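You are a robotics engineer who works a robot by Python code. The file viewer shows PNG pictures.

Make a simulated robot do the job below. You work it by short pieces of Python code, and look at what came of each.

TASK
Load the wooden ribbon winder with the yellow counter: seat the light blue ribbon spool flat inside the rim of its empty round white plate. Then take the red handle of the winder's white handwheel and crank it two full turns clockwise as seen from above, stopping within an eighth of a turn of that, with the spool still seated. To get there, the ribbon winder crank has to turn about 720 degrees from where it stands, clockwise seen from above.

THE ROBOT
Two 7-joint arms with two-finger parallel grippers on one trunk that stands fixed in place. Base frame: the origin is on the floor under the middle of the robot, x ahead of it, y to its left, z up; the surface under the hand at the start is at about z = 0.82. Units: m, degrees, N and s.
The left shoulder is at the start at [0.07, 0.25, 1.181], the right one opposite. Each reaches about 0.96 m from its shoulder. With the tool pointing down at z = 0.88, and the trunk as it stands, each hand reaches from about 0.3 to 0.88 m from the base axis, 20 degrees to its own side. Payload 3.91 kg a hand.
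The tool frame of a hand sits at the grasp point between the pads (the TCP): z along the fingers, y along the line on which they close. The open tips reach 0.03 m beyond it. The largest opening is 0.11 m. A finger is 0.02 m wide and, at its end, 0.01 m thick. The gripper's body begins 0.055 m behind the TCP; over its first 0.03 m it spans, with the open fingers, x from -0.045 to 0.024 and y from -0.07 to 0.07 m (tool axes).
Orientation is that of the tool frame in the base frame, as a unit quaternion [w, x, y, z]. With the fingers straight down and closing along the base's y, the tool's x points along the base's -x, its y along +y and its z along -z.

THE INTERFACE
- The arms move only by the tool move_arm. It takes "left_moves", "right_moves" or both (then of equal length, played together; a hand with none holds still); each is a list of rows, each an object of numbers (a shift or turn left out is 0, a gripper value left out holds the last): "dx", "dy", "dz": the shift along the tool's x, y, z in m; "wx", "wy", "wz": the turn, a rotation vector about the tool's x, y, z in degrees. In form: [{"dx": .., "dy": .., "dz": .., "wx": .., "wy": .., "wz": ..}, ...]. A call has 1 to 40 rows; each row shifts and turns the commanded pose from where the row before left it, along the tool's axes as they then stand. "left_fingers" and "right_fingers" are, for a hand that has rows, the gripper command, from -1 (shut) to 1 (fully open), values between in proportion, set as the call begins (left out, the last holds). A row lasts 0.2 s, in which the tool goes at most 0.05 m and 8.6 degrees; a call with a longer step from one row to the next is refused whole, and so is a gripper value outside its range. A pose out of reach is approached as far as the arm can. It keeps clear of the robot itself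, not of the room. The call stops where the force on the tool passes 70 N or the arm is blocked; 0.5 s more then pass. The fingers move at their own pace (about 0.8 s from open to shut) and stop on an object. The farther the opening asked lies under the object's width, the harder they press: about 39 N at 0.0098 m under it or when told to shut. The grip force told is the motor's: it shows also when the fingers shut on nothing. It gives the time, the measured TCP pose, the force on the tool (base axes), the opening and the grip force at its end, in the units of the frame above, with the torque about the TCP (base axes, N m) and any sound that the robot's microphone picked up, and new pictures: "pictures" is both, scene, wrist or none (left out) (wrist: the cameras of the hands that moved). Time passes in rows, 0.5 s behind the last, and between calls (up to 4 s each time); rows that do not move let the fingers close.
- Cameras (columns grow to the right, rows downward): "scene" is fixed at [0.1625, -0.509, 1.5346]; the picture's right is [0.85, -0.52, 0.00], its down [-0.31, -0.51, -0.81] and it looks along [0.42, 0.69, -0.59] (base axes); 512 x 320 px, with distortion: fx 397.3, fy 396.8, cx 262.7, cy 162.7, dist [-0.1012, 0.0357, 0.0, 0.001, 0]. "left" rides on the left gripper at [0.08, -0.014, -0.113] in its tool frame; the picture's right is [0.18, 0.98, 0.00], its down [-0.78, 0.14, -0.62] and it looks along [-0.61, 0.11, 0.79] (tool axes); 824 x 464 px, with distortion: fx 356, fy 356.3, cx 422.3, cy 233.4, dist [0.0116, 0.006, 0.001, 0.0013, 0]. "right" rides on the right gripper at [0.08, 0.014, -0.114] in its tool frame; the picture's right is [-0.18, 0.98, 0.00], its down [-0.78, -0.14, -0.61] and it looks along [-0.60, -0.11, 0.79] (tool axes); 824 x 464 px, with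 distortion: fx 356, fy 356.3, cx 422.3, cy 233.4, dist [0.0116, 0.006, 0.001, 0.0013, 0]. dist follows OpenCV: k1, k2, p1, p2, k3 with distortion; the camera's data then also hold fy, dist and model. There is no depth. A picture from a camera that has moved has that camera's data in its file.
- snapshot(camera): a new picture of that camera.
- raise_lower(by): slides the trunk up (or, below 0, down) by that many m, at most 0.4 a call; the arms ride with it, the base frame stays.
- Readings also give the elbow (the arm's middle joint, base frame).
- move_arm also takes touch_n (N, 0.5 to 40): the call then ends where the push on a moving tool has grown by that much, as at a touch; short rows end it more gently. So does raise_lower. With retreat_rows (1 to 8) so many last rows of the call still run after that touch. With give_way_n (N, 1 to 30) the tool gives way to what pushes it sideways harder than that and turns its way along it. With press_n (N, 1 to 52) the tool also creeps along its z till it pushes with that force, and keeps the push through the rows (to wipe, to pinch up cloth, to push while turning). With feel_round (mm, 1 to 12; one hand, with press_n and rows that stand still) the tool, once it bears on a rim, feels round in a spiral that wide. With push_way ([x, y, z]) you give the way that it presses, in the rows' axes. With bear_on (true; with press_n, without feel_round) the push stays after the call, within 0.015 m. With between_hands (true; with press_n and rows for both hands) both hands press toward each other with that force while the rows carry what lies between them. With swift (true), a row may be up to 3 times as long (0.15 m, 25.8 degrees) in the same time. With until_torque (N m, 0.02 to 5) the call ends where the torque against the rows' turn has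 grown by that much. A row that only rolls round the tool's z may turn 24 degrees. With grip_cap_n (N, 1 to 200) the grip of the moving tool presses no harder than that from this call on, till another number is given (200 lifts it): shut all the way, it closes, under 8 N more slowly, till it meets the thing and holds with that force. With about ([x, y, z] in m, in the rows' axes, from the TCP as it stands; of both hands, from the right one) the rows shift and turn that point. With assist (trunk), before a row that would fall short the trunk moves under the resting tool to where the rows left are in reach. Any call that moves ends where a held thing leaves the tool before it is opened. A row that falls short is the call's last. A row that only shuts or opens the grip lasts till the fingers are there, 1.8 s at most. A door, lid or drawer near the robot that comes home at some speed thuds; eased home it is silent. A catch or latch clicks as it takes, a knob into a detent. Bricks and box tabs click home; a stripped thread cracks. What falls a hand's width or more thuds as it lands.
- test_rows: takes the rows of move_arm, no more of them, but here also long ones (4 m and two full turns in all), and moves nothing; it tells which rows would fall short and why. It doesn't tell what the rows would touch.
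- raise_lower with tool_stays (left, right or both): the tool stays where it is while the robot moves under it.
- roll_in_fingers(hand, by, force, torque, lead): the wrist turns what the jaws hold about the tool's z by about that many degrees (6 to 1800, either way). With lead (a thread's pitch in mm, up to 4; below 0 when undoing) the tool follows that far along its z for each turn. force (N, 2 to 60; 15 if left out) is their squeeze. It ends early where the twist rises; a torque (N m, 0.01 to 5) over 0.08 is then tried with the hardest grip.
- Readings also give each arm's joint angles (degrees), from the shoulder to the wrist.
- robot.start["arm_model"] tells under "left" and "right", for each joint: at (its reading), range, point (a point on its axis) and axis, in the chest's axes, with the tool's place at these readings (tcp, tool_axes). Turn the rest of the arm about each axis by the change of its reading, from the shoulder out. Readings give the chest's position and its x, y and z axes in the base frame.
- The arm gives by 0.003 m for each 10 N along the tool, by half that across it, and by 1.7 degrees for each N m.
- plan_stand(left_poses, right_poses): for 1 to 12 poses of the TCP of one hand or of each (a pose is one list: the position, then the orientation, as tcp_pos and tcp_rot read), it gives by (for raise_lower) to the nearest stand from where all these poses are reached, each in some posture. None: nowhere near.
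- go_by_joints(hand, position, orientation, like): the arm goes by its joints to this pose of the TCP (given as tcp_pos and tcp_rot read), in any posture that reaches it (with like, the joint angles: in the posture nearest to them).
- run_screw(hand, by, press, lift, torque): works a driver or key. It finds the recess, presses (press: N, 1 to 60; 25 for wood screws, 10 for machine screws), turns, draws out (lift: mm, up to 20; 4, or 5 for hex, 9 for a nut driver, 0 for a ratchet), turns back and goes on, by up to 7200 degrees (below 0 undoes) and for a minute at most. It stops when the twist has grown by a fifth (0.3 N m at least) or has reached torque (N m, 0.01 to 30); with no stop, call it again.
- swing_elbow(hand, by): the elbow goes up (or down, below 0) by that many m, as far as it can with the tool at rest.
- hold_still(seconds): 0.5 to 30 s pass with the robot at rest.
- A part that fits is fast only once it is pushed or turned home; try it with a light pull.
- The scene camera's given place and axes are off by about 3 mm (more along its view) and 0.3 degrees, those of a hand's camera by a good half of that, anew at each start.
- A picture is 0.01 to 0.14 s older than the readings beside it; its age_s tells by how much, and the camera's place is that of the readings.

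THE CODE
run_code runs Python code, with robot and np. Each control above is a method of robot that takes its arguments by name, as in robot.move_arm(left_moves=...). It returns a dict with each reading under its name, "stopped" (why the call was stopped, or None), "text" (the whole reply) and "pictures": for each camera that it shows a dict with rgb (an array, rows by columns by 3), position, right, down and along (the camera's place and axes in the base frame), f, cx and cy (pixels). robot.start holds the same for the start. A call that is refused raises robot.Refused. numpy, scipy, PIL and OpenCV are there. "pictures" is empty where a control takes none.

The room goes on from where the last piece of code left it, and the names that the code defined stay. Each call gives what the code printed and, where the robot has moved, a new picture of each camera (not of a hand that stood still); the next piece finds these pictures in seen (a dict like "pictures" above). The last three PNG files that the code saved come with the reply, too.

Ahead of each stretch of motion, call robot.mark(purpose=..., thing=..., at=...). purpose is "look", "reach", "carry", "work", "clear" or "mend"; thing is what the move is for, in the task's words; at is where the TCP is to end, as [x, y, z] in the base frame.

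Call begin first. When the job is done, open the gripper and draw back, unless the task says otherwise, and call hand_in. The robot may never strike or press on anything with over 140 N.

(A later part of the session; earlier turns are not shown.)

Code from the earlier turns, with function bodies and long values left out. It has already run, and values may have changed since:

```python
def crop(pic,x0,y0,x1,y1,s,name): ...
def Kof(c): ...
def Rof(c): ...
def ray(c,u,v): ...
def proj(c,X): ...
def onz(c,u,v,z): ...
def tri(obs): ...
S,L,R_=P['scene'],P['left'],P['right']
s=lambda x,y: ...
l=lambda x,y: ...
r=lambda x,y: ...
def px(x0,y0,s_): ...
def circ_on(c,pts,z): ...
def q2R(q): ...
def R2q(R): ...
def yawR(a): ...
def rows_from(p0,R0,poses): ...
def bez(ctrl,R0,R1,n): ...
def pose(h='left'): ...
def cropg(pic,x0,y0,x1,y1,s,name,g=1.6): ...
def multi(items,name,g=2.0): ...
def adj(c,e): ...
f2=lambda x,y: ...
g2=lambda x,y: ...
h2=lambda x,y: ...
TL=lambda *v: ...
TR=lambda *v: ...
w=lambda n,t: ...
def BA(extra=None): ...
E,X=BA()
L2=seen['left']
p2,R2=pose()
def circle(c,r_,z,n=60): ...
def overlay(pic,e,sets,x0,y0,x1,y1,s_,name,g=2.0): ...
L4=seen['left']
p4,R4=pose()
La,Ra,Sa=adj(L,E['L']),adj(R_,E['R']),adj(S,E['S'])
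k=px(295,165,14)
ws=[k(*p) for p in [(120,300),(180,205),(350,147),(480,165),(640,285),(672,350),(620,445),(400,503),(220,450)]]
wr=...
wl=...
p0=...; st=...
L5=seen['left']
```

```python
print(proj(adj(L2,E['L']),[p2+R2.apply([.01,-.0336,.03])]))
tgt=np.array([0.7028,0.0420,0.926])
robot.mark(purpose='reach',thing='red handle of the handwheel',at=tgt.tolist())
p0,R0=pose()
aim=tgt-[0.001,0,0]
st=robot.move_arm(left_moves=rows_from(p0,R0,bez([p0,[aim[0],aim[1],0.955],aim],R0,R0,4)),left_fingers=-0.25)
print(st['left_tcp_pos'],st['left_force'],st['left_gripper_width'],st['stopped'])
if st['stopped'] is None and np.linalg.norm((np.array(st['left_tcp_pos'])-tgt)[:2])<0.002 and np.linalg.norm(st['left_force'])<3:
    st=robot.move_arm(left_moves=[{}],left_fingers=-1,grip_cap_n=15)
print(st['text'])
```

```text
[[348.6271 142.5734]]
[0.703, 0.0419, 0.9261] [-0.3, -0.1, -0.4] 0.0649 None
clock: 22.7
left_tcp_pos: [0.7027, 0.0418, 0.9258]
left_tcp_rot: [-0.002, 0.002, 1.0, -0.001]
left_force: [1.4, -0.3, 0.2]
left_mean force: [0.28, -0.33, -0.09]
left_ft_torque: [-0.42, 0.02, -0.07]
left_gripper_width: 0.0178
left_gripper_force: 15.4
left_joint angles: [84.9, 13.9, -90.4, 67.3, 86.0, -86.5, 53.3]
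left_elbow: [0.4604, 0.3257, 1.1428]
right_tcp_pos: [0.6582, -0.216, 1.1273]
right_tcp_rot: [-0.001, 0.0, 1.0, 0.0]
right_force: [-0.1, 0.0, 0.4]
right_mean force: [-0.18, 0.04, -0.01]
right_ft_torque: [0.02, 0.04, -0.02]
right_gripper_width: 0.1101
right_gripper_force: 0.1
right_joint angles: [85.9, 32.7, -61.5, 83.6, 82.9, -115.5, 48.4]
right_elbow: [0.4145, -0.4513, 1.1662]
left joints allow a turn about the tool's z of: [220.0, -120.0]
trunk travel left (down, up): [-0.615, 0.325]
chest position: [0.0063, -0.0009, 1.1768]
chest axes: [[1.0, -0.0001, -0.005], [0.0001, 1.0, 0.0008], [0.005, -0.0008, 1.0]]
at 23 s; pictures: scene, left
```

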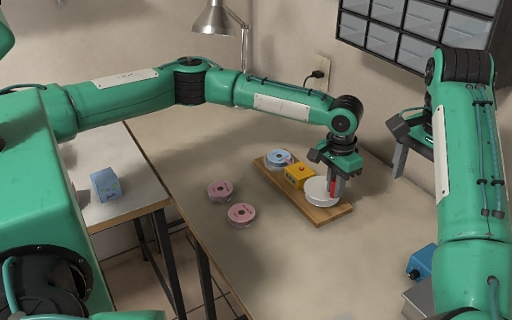

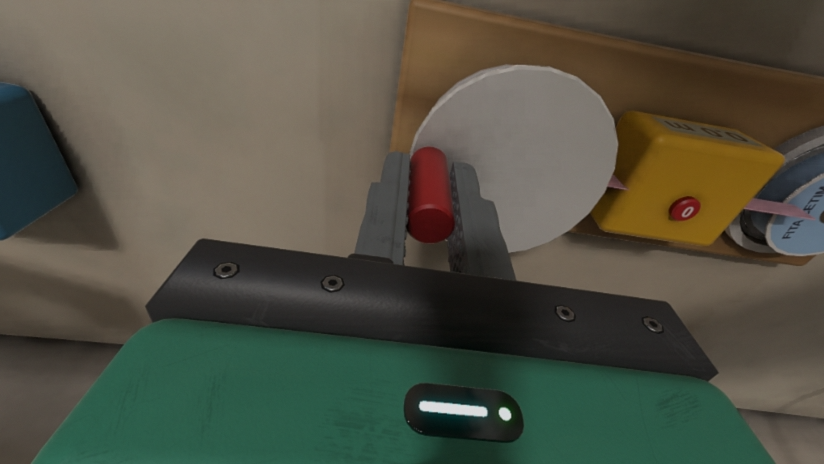

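```python
L6=seen['left'];pg,Rg=pose()
rad=0.040;C=pg+[0,rad,0]
def cp(deg):
    t=np.radians(-90-deg);return C+rad*np.array([np.cos(t),np.sin(t),0])
robot.mark(purpose='work',thing='red handle of the handwheel',at=cp(90).tolist())
angs=[4,11,20,30,41,52,63,74,84,90]
st=robot.move_arm(left_moves=rows_from(pg,Rg,[(cp(a_),Rg) for a_ in angs]))
print(cp(90));print(st['text'])
```

```text
[0.6627 0.0818 0.9258]
clock: 25.2
left_tcp_pos: [0.6604, 0.0787, 0.9257]
left_tcp_rot: [-0.003, 0.006, 1.0, 0.0]
left_force: [-5.0, -5.9, 0.4]
left_ft_torque: [0.14, -0.03, -0.21]
left_gripper_width: 0.0178
left_gripper_force: 15.0
left_joint angles: [84.5, 22.3, -90.8, 80.3, 85.5, -86.3, 57.5]
left_elbow: [0.4463, 0.3827, 1.1434]
right_tcp_pos: [0.6584, -0.2159, 1.1267]
right_tcp_rot: [-0.001, 0.0, 1.0, 0.0]
right_force: [0.6, -0.6, -0.5]
right_ft_torque: [0.01, -0.03, 0.01]
right_gripper_width: 0.1101
right_gripper_force: 0.1
right_joint angles: [85.7, 32.7, -61.6, 83.6, 82.7, -115.3, 48.3]
right_elbow: [0.4154, -0.4514, 1.1625]
left joints allow a turn about the tool's z of: [230.0, -110.0]
trunk travel left (down, up): [-0.615, 0.325]
chest position: [0.0041, -0.0019, 1.181]
chest axes: [[1.0, 0.0001, -0.0041], [-0.0001, 1.0, 0.0012], [0.0041, -0.0012, 1.0]]
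at 25 s; pictures: scene, left
```

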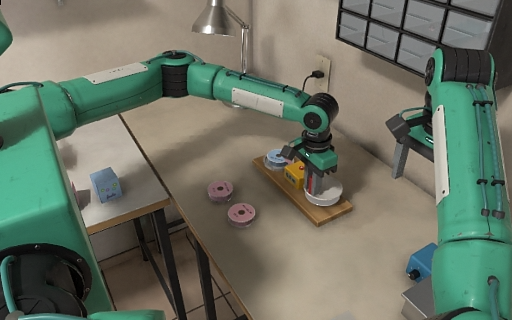

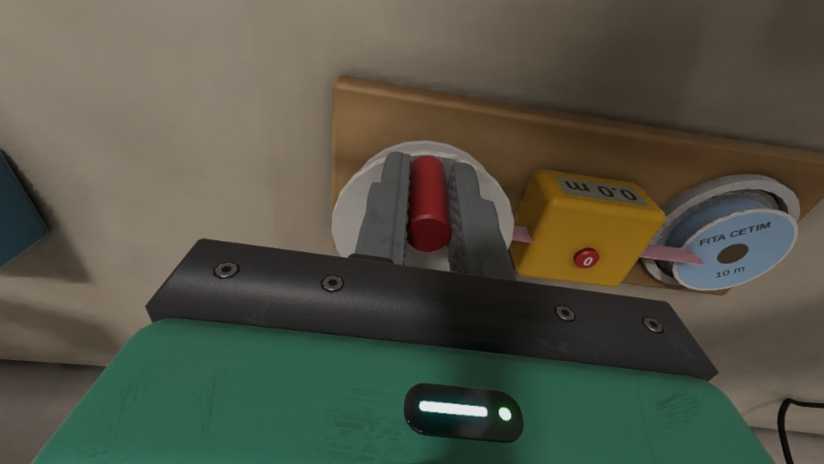

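```python
L7=seen['left'];S7=seen['scene']
overlay(L7,E['L'],[circle([.703,.0826],.0497,.883),np.array([X[k] for k in('c1','c2','c3','c4','button')]),circle([.7012,.2869],.0395,.8437)],310,60,824,310,2.6,'a.png',1.5)
print('wall foot',onz(Sa,330,125,.818),onz(Sa,420,188,.818))
for x in (0.8,0.85,0.9,0.95,1.0):
    o=[]
    for uv in ((336,38),(425,76)):
        oo,dd=ray(Sa,*uv);o.append(oo+dd*(x-oo[0])/dd[0])
    print('cabinet bottom if x',x,o)
def stroke(th0,th1,y0,y1,n):
    v=np.ones(n);v[0]=v[-1]=0.45;v[1]=v[-2]=0.85
    e=np.cumsum(v)/v.sum()
    return rows_from(cp(th0),yawR(-y0),[(cp(th0+(th1-th0)*u),yawR(-(y0+(y1-y0)*u))) for u in e])
rowsA=stroke(90,340,0,212,27)
back=[{'wz':-w_} for w_ in [12]+[22.3]*13+[12.1]]
rowsB=stroke(340,722,-102,214,39)
print(rowsA[5],rowsB[5],sum(r_['wz'] for r_ in back))
print(robot.test_rows(left_moves=rowsA)['text'])
print(robot.test_rows(left_moves=rowsA+[{'wz':-104.67}]*3)['text'])
```

```text
wall foot [0.9923 0.3977 0.818 ] [ 0.9901 -0.0083  0.818 ]
cabinet bottom if x 0.8 [array([0.8   , 0.2   , 1.2194]), array([ 0.8   , -0.0656,  1.2227])]
cabinet bottom if x 0.85 [array([0.85  , 0.2555, 1.195 ]), array([ 0.85  , -0.031 ,  1.1985])]
cabinet bottom if x 0.9 [array([0.9   , 0.3109, 1.1705]), array([0.9   , 0.0036, 1.1743])]
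cabinet bottom if x 0.95 [array([0.95  , 0.3664, 1.146 ]), array([0.95  , 0.0381, 1.1501])]
cabinet bottom if x 1.0 [array([1.    , 0.4219, 1.1215]), array([1.    , 0.0727, 1.1259])]
{'dx': -0.0013302776789926789, 'dy': 0.006678238907302583, 'dz': 0.0, 'wx': 0.0, 'wy': 0.0, 'wz': 8.281250000000007} {'dx': -0.0005714921331296372, 'dy': 0.007060341029304611, 'dz': 0.0, 'wx': 0.0, 'wy': 0.0, 'wz': 8.404255319148952} -314.0
every row is in reach
every row is in reach
at 25 s; pictures: scene, a.png
```

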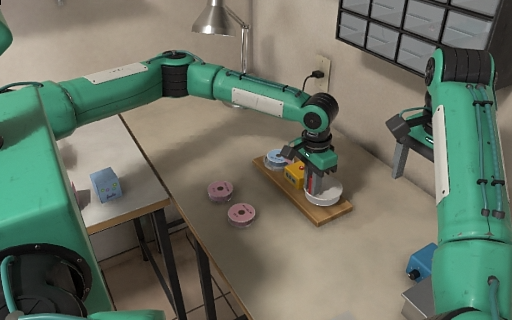

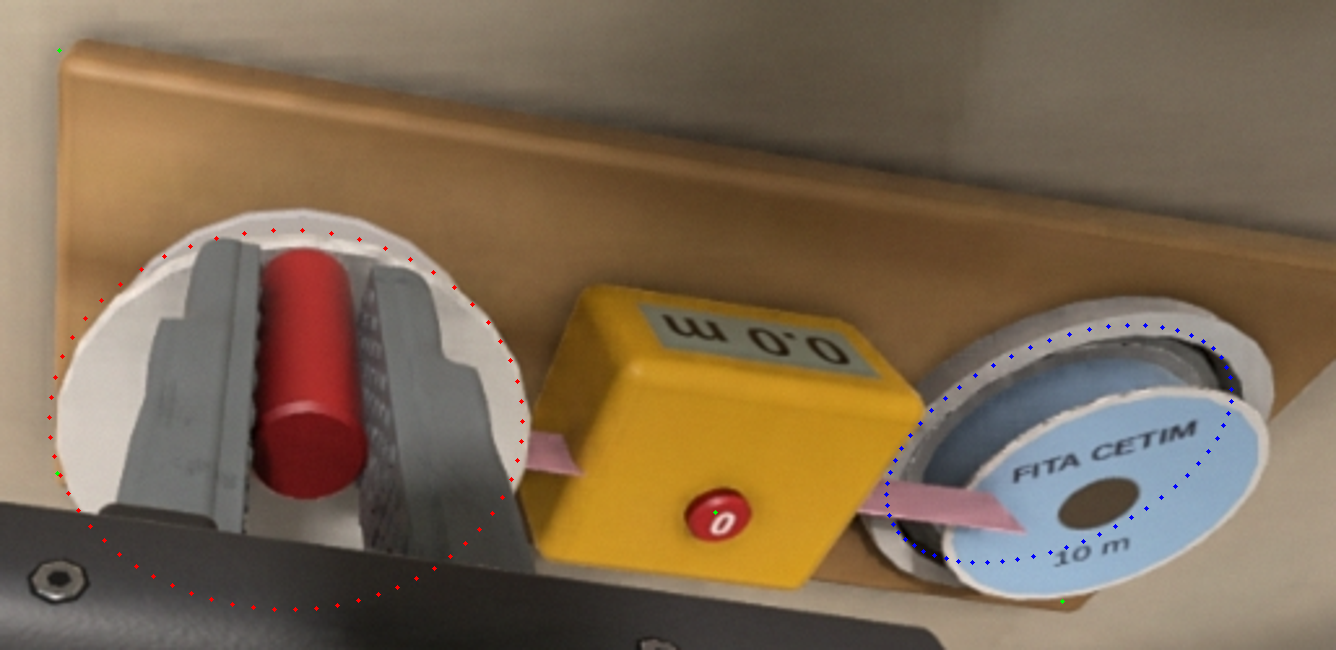

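```python
robot.mark(purpose='work',thing='red handle of the handwheel',at=cp(340).tolist())
st=robot.move_arm(left_moves=rowsA,grip_cap_n=9)
print(cp(340));print(st['text'])
```

```text
[0.7164 0.0442 0.9258]
clock: 31.0
left_tcp_pos: [0.7173, 0.0433, 0.9269]
left_tcp_rot: [0.0, 0.961, -0.277, 0.0]
left_force: [1.1, 1.2, 1.4]
left_ft_torque: [0.02, -0.11, -0.03]
left_gripper_width: 0.0178
left_gripper_force: 7.5
left_joint angles: [86.1, 12.8, -92.7, 63.8, 87.9, -84.8, -161.1]
left_elbow: [0.4644, 0.3221, 1.1504]
right_tcp_pos: [0.6587, -0.2148, 1.1276]
right_tcp_rot: [-0.001, 0.0, 1.0, 0.0]
right_force: [-0.3, 0.1, 0.6]
right_ft_torque: [0.01, 0.02, -0.02]
right_gripper_width: 0.1101
right_gripper_force: 0.1
right_joint angles: [85.7, 32.7, -61.5, 83.7, 82.8, -115.4, 48.4]
right_elbow: [0.4154, -0.4514, 1.1625]
left joints allow a turn about the tool's z of: [10.0, -330.0]
trunk travel left (down, up): [-0.615, 0.325]
chest position: [0.0064, -0.0012, 1.1801]
chest axes: [[1.0, -0.0002, -0.005], [0.0002, 1.0, 0.0007], [0.005, -0.0007, 1.0]]
at 31 s; pictures: scene, left
```

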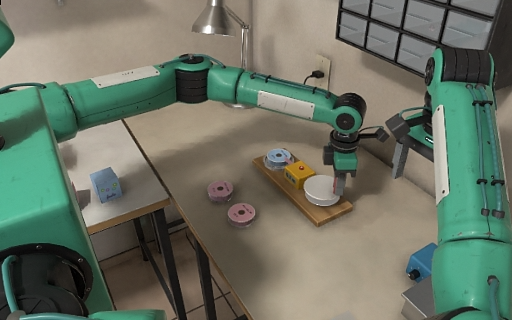

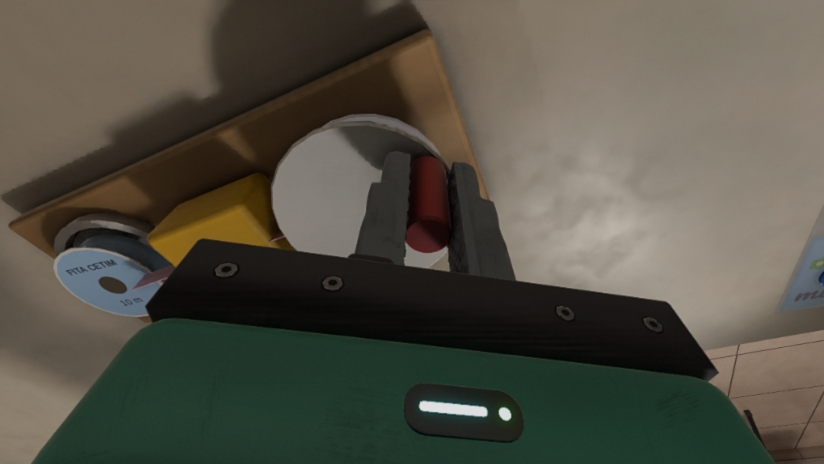

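```python
L8=seen['left']
robot.mark(purpose='work',thing='red handle of the handwheel',at=cp(343).tolist())
st=robot.move_arm(left_moves=[{}],left_fingers=-0.35)
print(st['left_gripper_width'],st['stopped'])
if st['left_gripper_width']>0.033:
    back=[{'wz':-w_} for w_ in [13.5]+[22.5]*13]+rows_from(cp(340),yawR(94),[(cp(343),yawR(102))])
    st=robot.move_arm(left_moves=back)
    print(st['left_tcp_pos'],st['left_joint angles'],st['left_force'],st['stopped'])
    if st['stopped'] is None:
        st=robot.move_arm(left_moves=[{}],left_fingers=-1,grip_cap_n=9)
print(st['text'])
```

```text
0.0358 None
[0.7145, 0.0435, 0.9278] [83.9, 12.8, -88.6, 63.9, 84.7, -87.1, 153.4] [0.9, 0.0, -0.5] None
clock: 36.5
left_tcp_pos: [0.7147, 0.0436, 0.9276]
left_tcp_rot: [0.002, 0.776, -0.631, 0.001]
left_force: [2.0, -0.9, 0.3]
left_mean force: [0.48, -0.18, -0.01]
left_ft_torque: [-0.03, -0.08, -0.02]
left_gripper_width: 0.0178
left_gripper_force: 11.9
left_joint angles: [83.8, 13.0, -88.6, 64.1, 84.5, -87.0, 153.1]
left_elbow: [0.4651, 0.3223, 1.1391]
right_tcp_pos: [0.6588, -0.2148, 1.1276]
right_tcp_rot: [-0.001, 0.0, 1.0, 0.0]
right_force: [0.0, -0.1, -0.1]
right_mean force: [-0.01, -0.01, -0.03]
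right_ft_torque: [0.0, 0.0, 0.02]
right_gripper_width: 0.1101
right_gripper_force: 0.1
right_joint angles: [85.7, 32.8, -61.6, 83.8, 82.7, -115.3, 48.4]
right_elbow: [0.4151, -0.4506, 1.1643]
left joints allow a turn about the tool's z of: [320.0, -20.0]
trunk travel left (down, up): [-0.615, 0.325]
chest position: [0.0062, -0.0, 1.1802]
chest axes: [[1.0, -0.0001, -0.0051], [0.0001, 1.0, 0.0007], [0.0051, -0.0007, 1.0]]
at 37 s; pictures: scene, left
```

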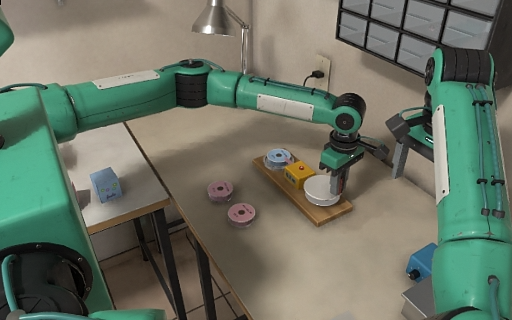

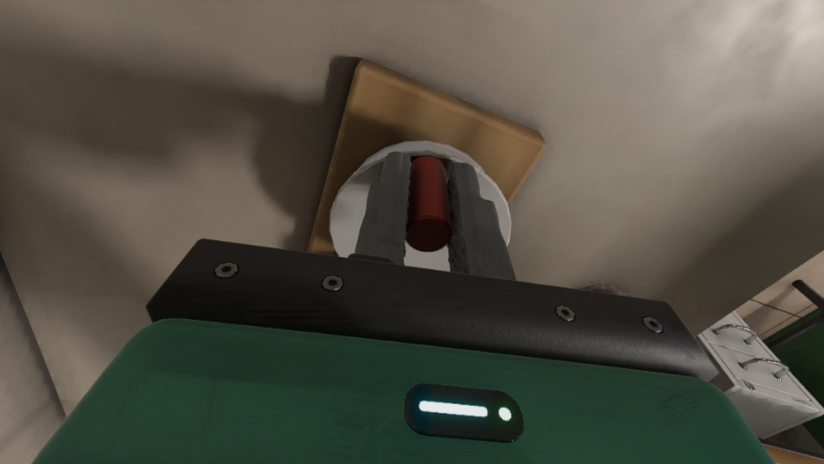

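```python
n=39;v=np.ones(n);v[0]=v[-1]=0.45;v[1]=v[-2]=0.85;e=np.cumsum(v)/v.sum()
poses=[(C+(cp(343+(719-343)*u)-C)*(1-0.025*u),yawR(102-316*u)) for u in e]
robot.mark(purpose='work',thing='red handle of the handwheel',at=poses[-1][0].tolist())
st=robot.move_arm(left_moves=rows_from(cp(343),yawR(102),poses))
print(poses[-1][0]);print(st['text'])
```

```text
[0.7034 0.0428 0.9258]
clock: 44.6
left_tcp_pos: [0.704, 0.0441, 0.9262]
left_tcp_rot: [0.0, 0.956, -0.294, 0.001]
left_force: [3.8, 1.7, 0.5]
left_ft_torque: [0.03, -0.13, -0.13]
left_gripper_width: 0.0177
left_gripper_force: 11.0
left_joint angles: [86.6, 14.0, -93.5, 67.1, 88.3, -84.3, -161.0]
left_elbow: [0.4617, 0.328, 1.1555]
right_tcp_pos: [0.6587, -0.2147, 1.1276]
right_tcp_rot: [-0.001, 0.0, 1.0, 0.0]
right_force: [0.6, 0.1, 0.1]
right_ft_torque: [0.0, 0.03, -0.03]
right_gripper_width: 0.1101
right_gripper_force: 0.2
right_joint angles: [85.8, 32.8, -61.5, 83.8, 82.8, -115.5, 48.4]
right_elbow: [0.4151, -0.4506, 1.1643]
left joints allow a turn about the tool's z of: [10.0, -330.0]
trunk travel left (down, up): [-0.615, 0.325]
chest position: [0.0061, -0.0008, 1.1785]
chest axes: [[1.0, -0.0001, -0.0054], [0.0001, 1.0, 0.0005], [0.0054, -0.0005, 1.0]]
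at 45 s; pictures: scene, left
```

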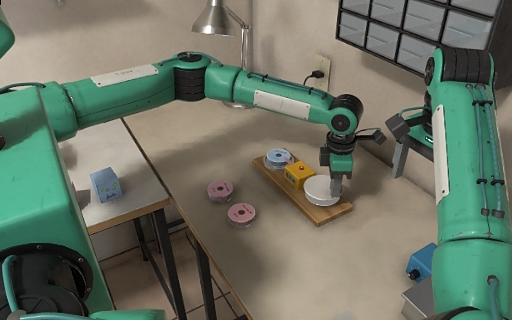

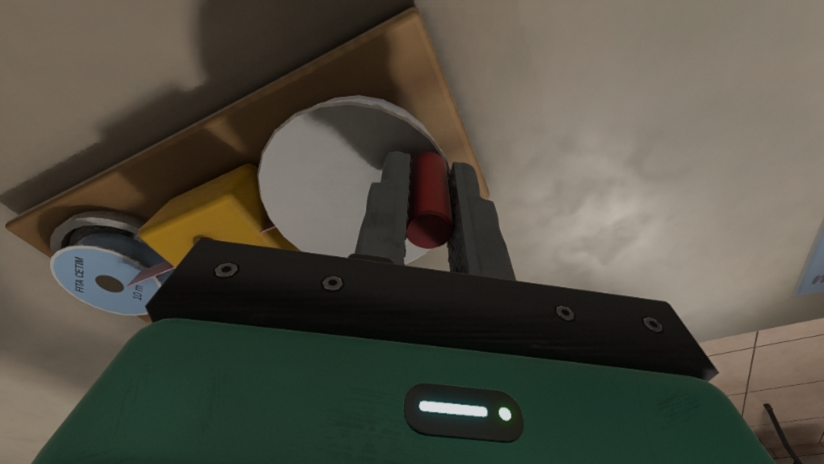

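```python
p0,R0=pose();tgt=np.array([0.65,0.06,1.05])
robot.mark(purpose='clear',thing='red handle of the handwheel',at=tgt.tolist())
st=robot.move_arm(left_moves=[{}],left_fingers=-0.2)
print(st['left_gripper_width'])
if st['left_gripper_width']>0.035:
    st=robot.move_arm(left_moves=rows_from(p0,R0,bez([p0,p0+[0,0,0.07],p0+[0,0,0.11],tgt],R0,R0,7)),left_fingers=1)
print(st['text'])
```

```text
0.0437
clock: 47.3
left_tcp_pos: [0.6487, 0.0583, 1.0501]
left_tcp_rot: [0.0, 0.957, -0.29, -0.001]
left_force: [-0.3, -0.4, -0.6]
left_ft_torque: [-0.02, 0.04, 0.02]
left_gripper_width: 0.1097
left_gripper_force: 0.0
left_joint angles: [95.3, 20.8, -88.4, 81.9, 94.2, -94.0, -152.5]
left_elbow: [0.4504, 0.3721, 1.2147]
right_tcp_pos: [0.6587, -0.2146, 1.1276]
right_tcp_rot: [-0.001, 0.0, 1.0, 0.0]
right_force: [0.1, 0.4, 0.1]
right_ft_torque: [0.01, -0.01, 0.0]
right_gripper_width: 0.1101
right_gripper_force: 0.1
right_joint angles: [85.7, 32.7, -61.5, 83.7, 82.7, -115.4, 48.3]
right_elbow: [0.4178, -0.4503, 1.1646]
left joints allow a turn about the tool's z of: [10.0, -330.0]
trunk travel left (down, up): [-0.615, 0.325]
chest position: [0.0054, 0.0003, 1.1802]
chest axes: [[1.0, 0.0, -0.0048], [0.0, 1.0, 0.0005], [0.0048, -0.0005, 1.0]]
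at 47 s; pictures: scene, left
```

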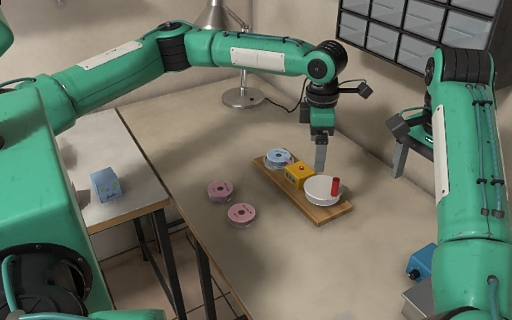

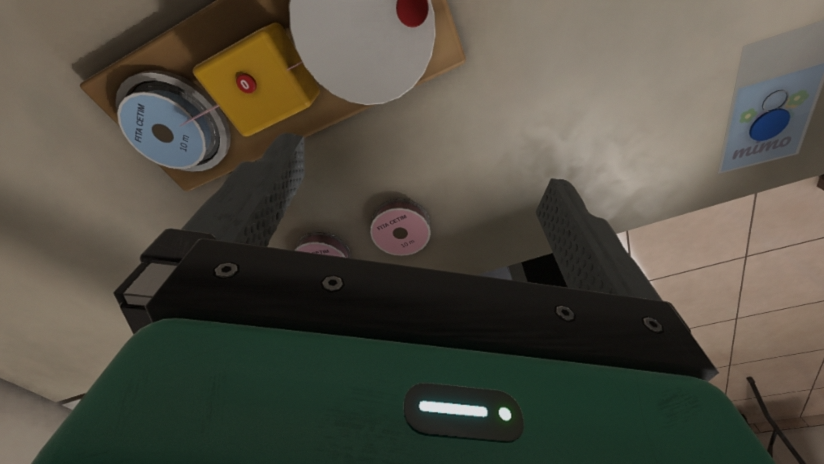

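```python
L9=seen['left'];S9=seen['scene']
overlay(L9,E['L'],[circle([.703,.0826],.0497,.883),np.array([X[k] for k in('c1','c2','c3','c4','button')]),circle([.7012,.2869],.0395,.8437),circle([.7025,.287],.0346,.860)],70,0,480,200,3.2,'a.png',1.8)
crop(S9,190,130,370,290,6,'b.png')
h=onz(adj(L9,E['L']),412,11,.933);print(h,np.degrees(np.arctan2(h[1]-.0826,h[0]-.703)))
```

```text
[0.7022 0.0483 0.933 ] -91.32695492851528
at 47 s; pictures: a.png, b.png
```

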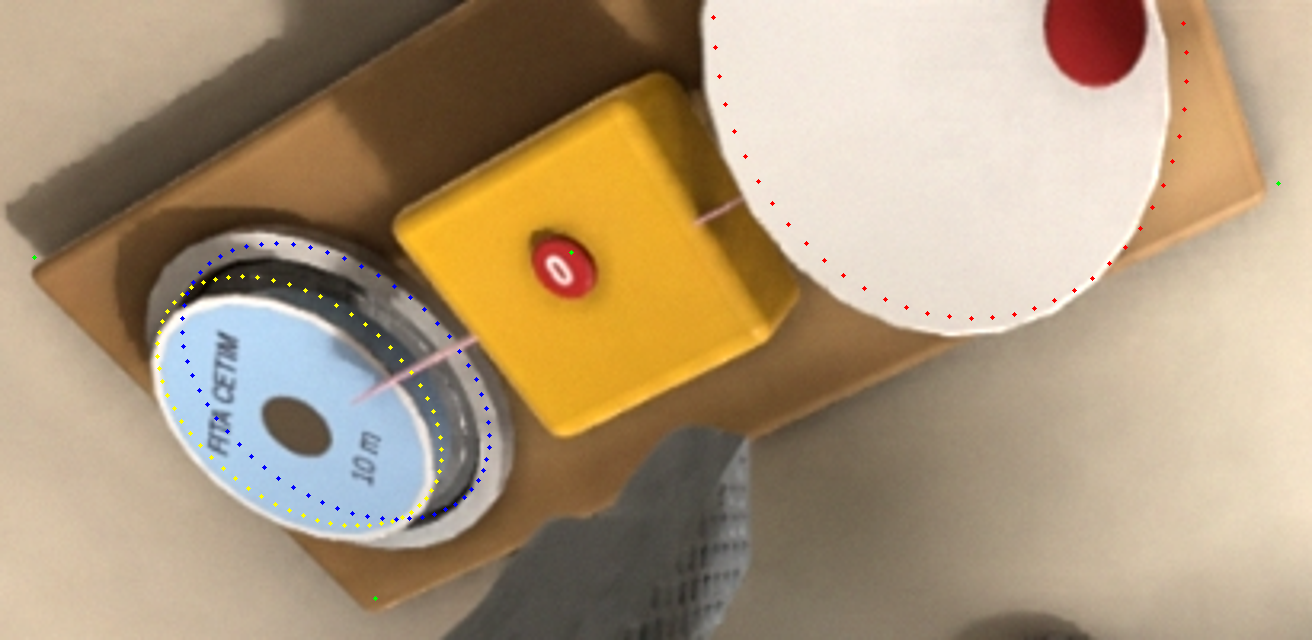

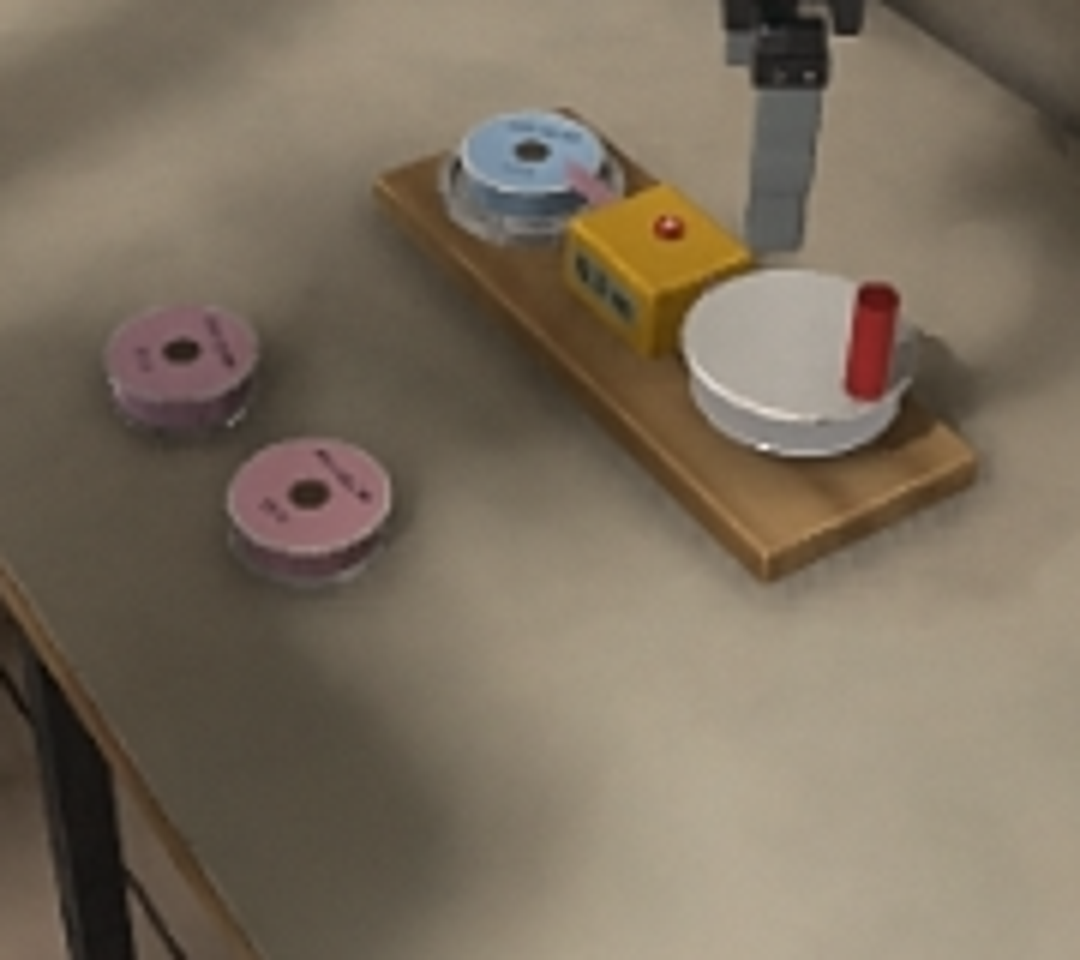

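Request:
hand_in()

```text
Handed in.
```

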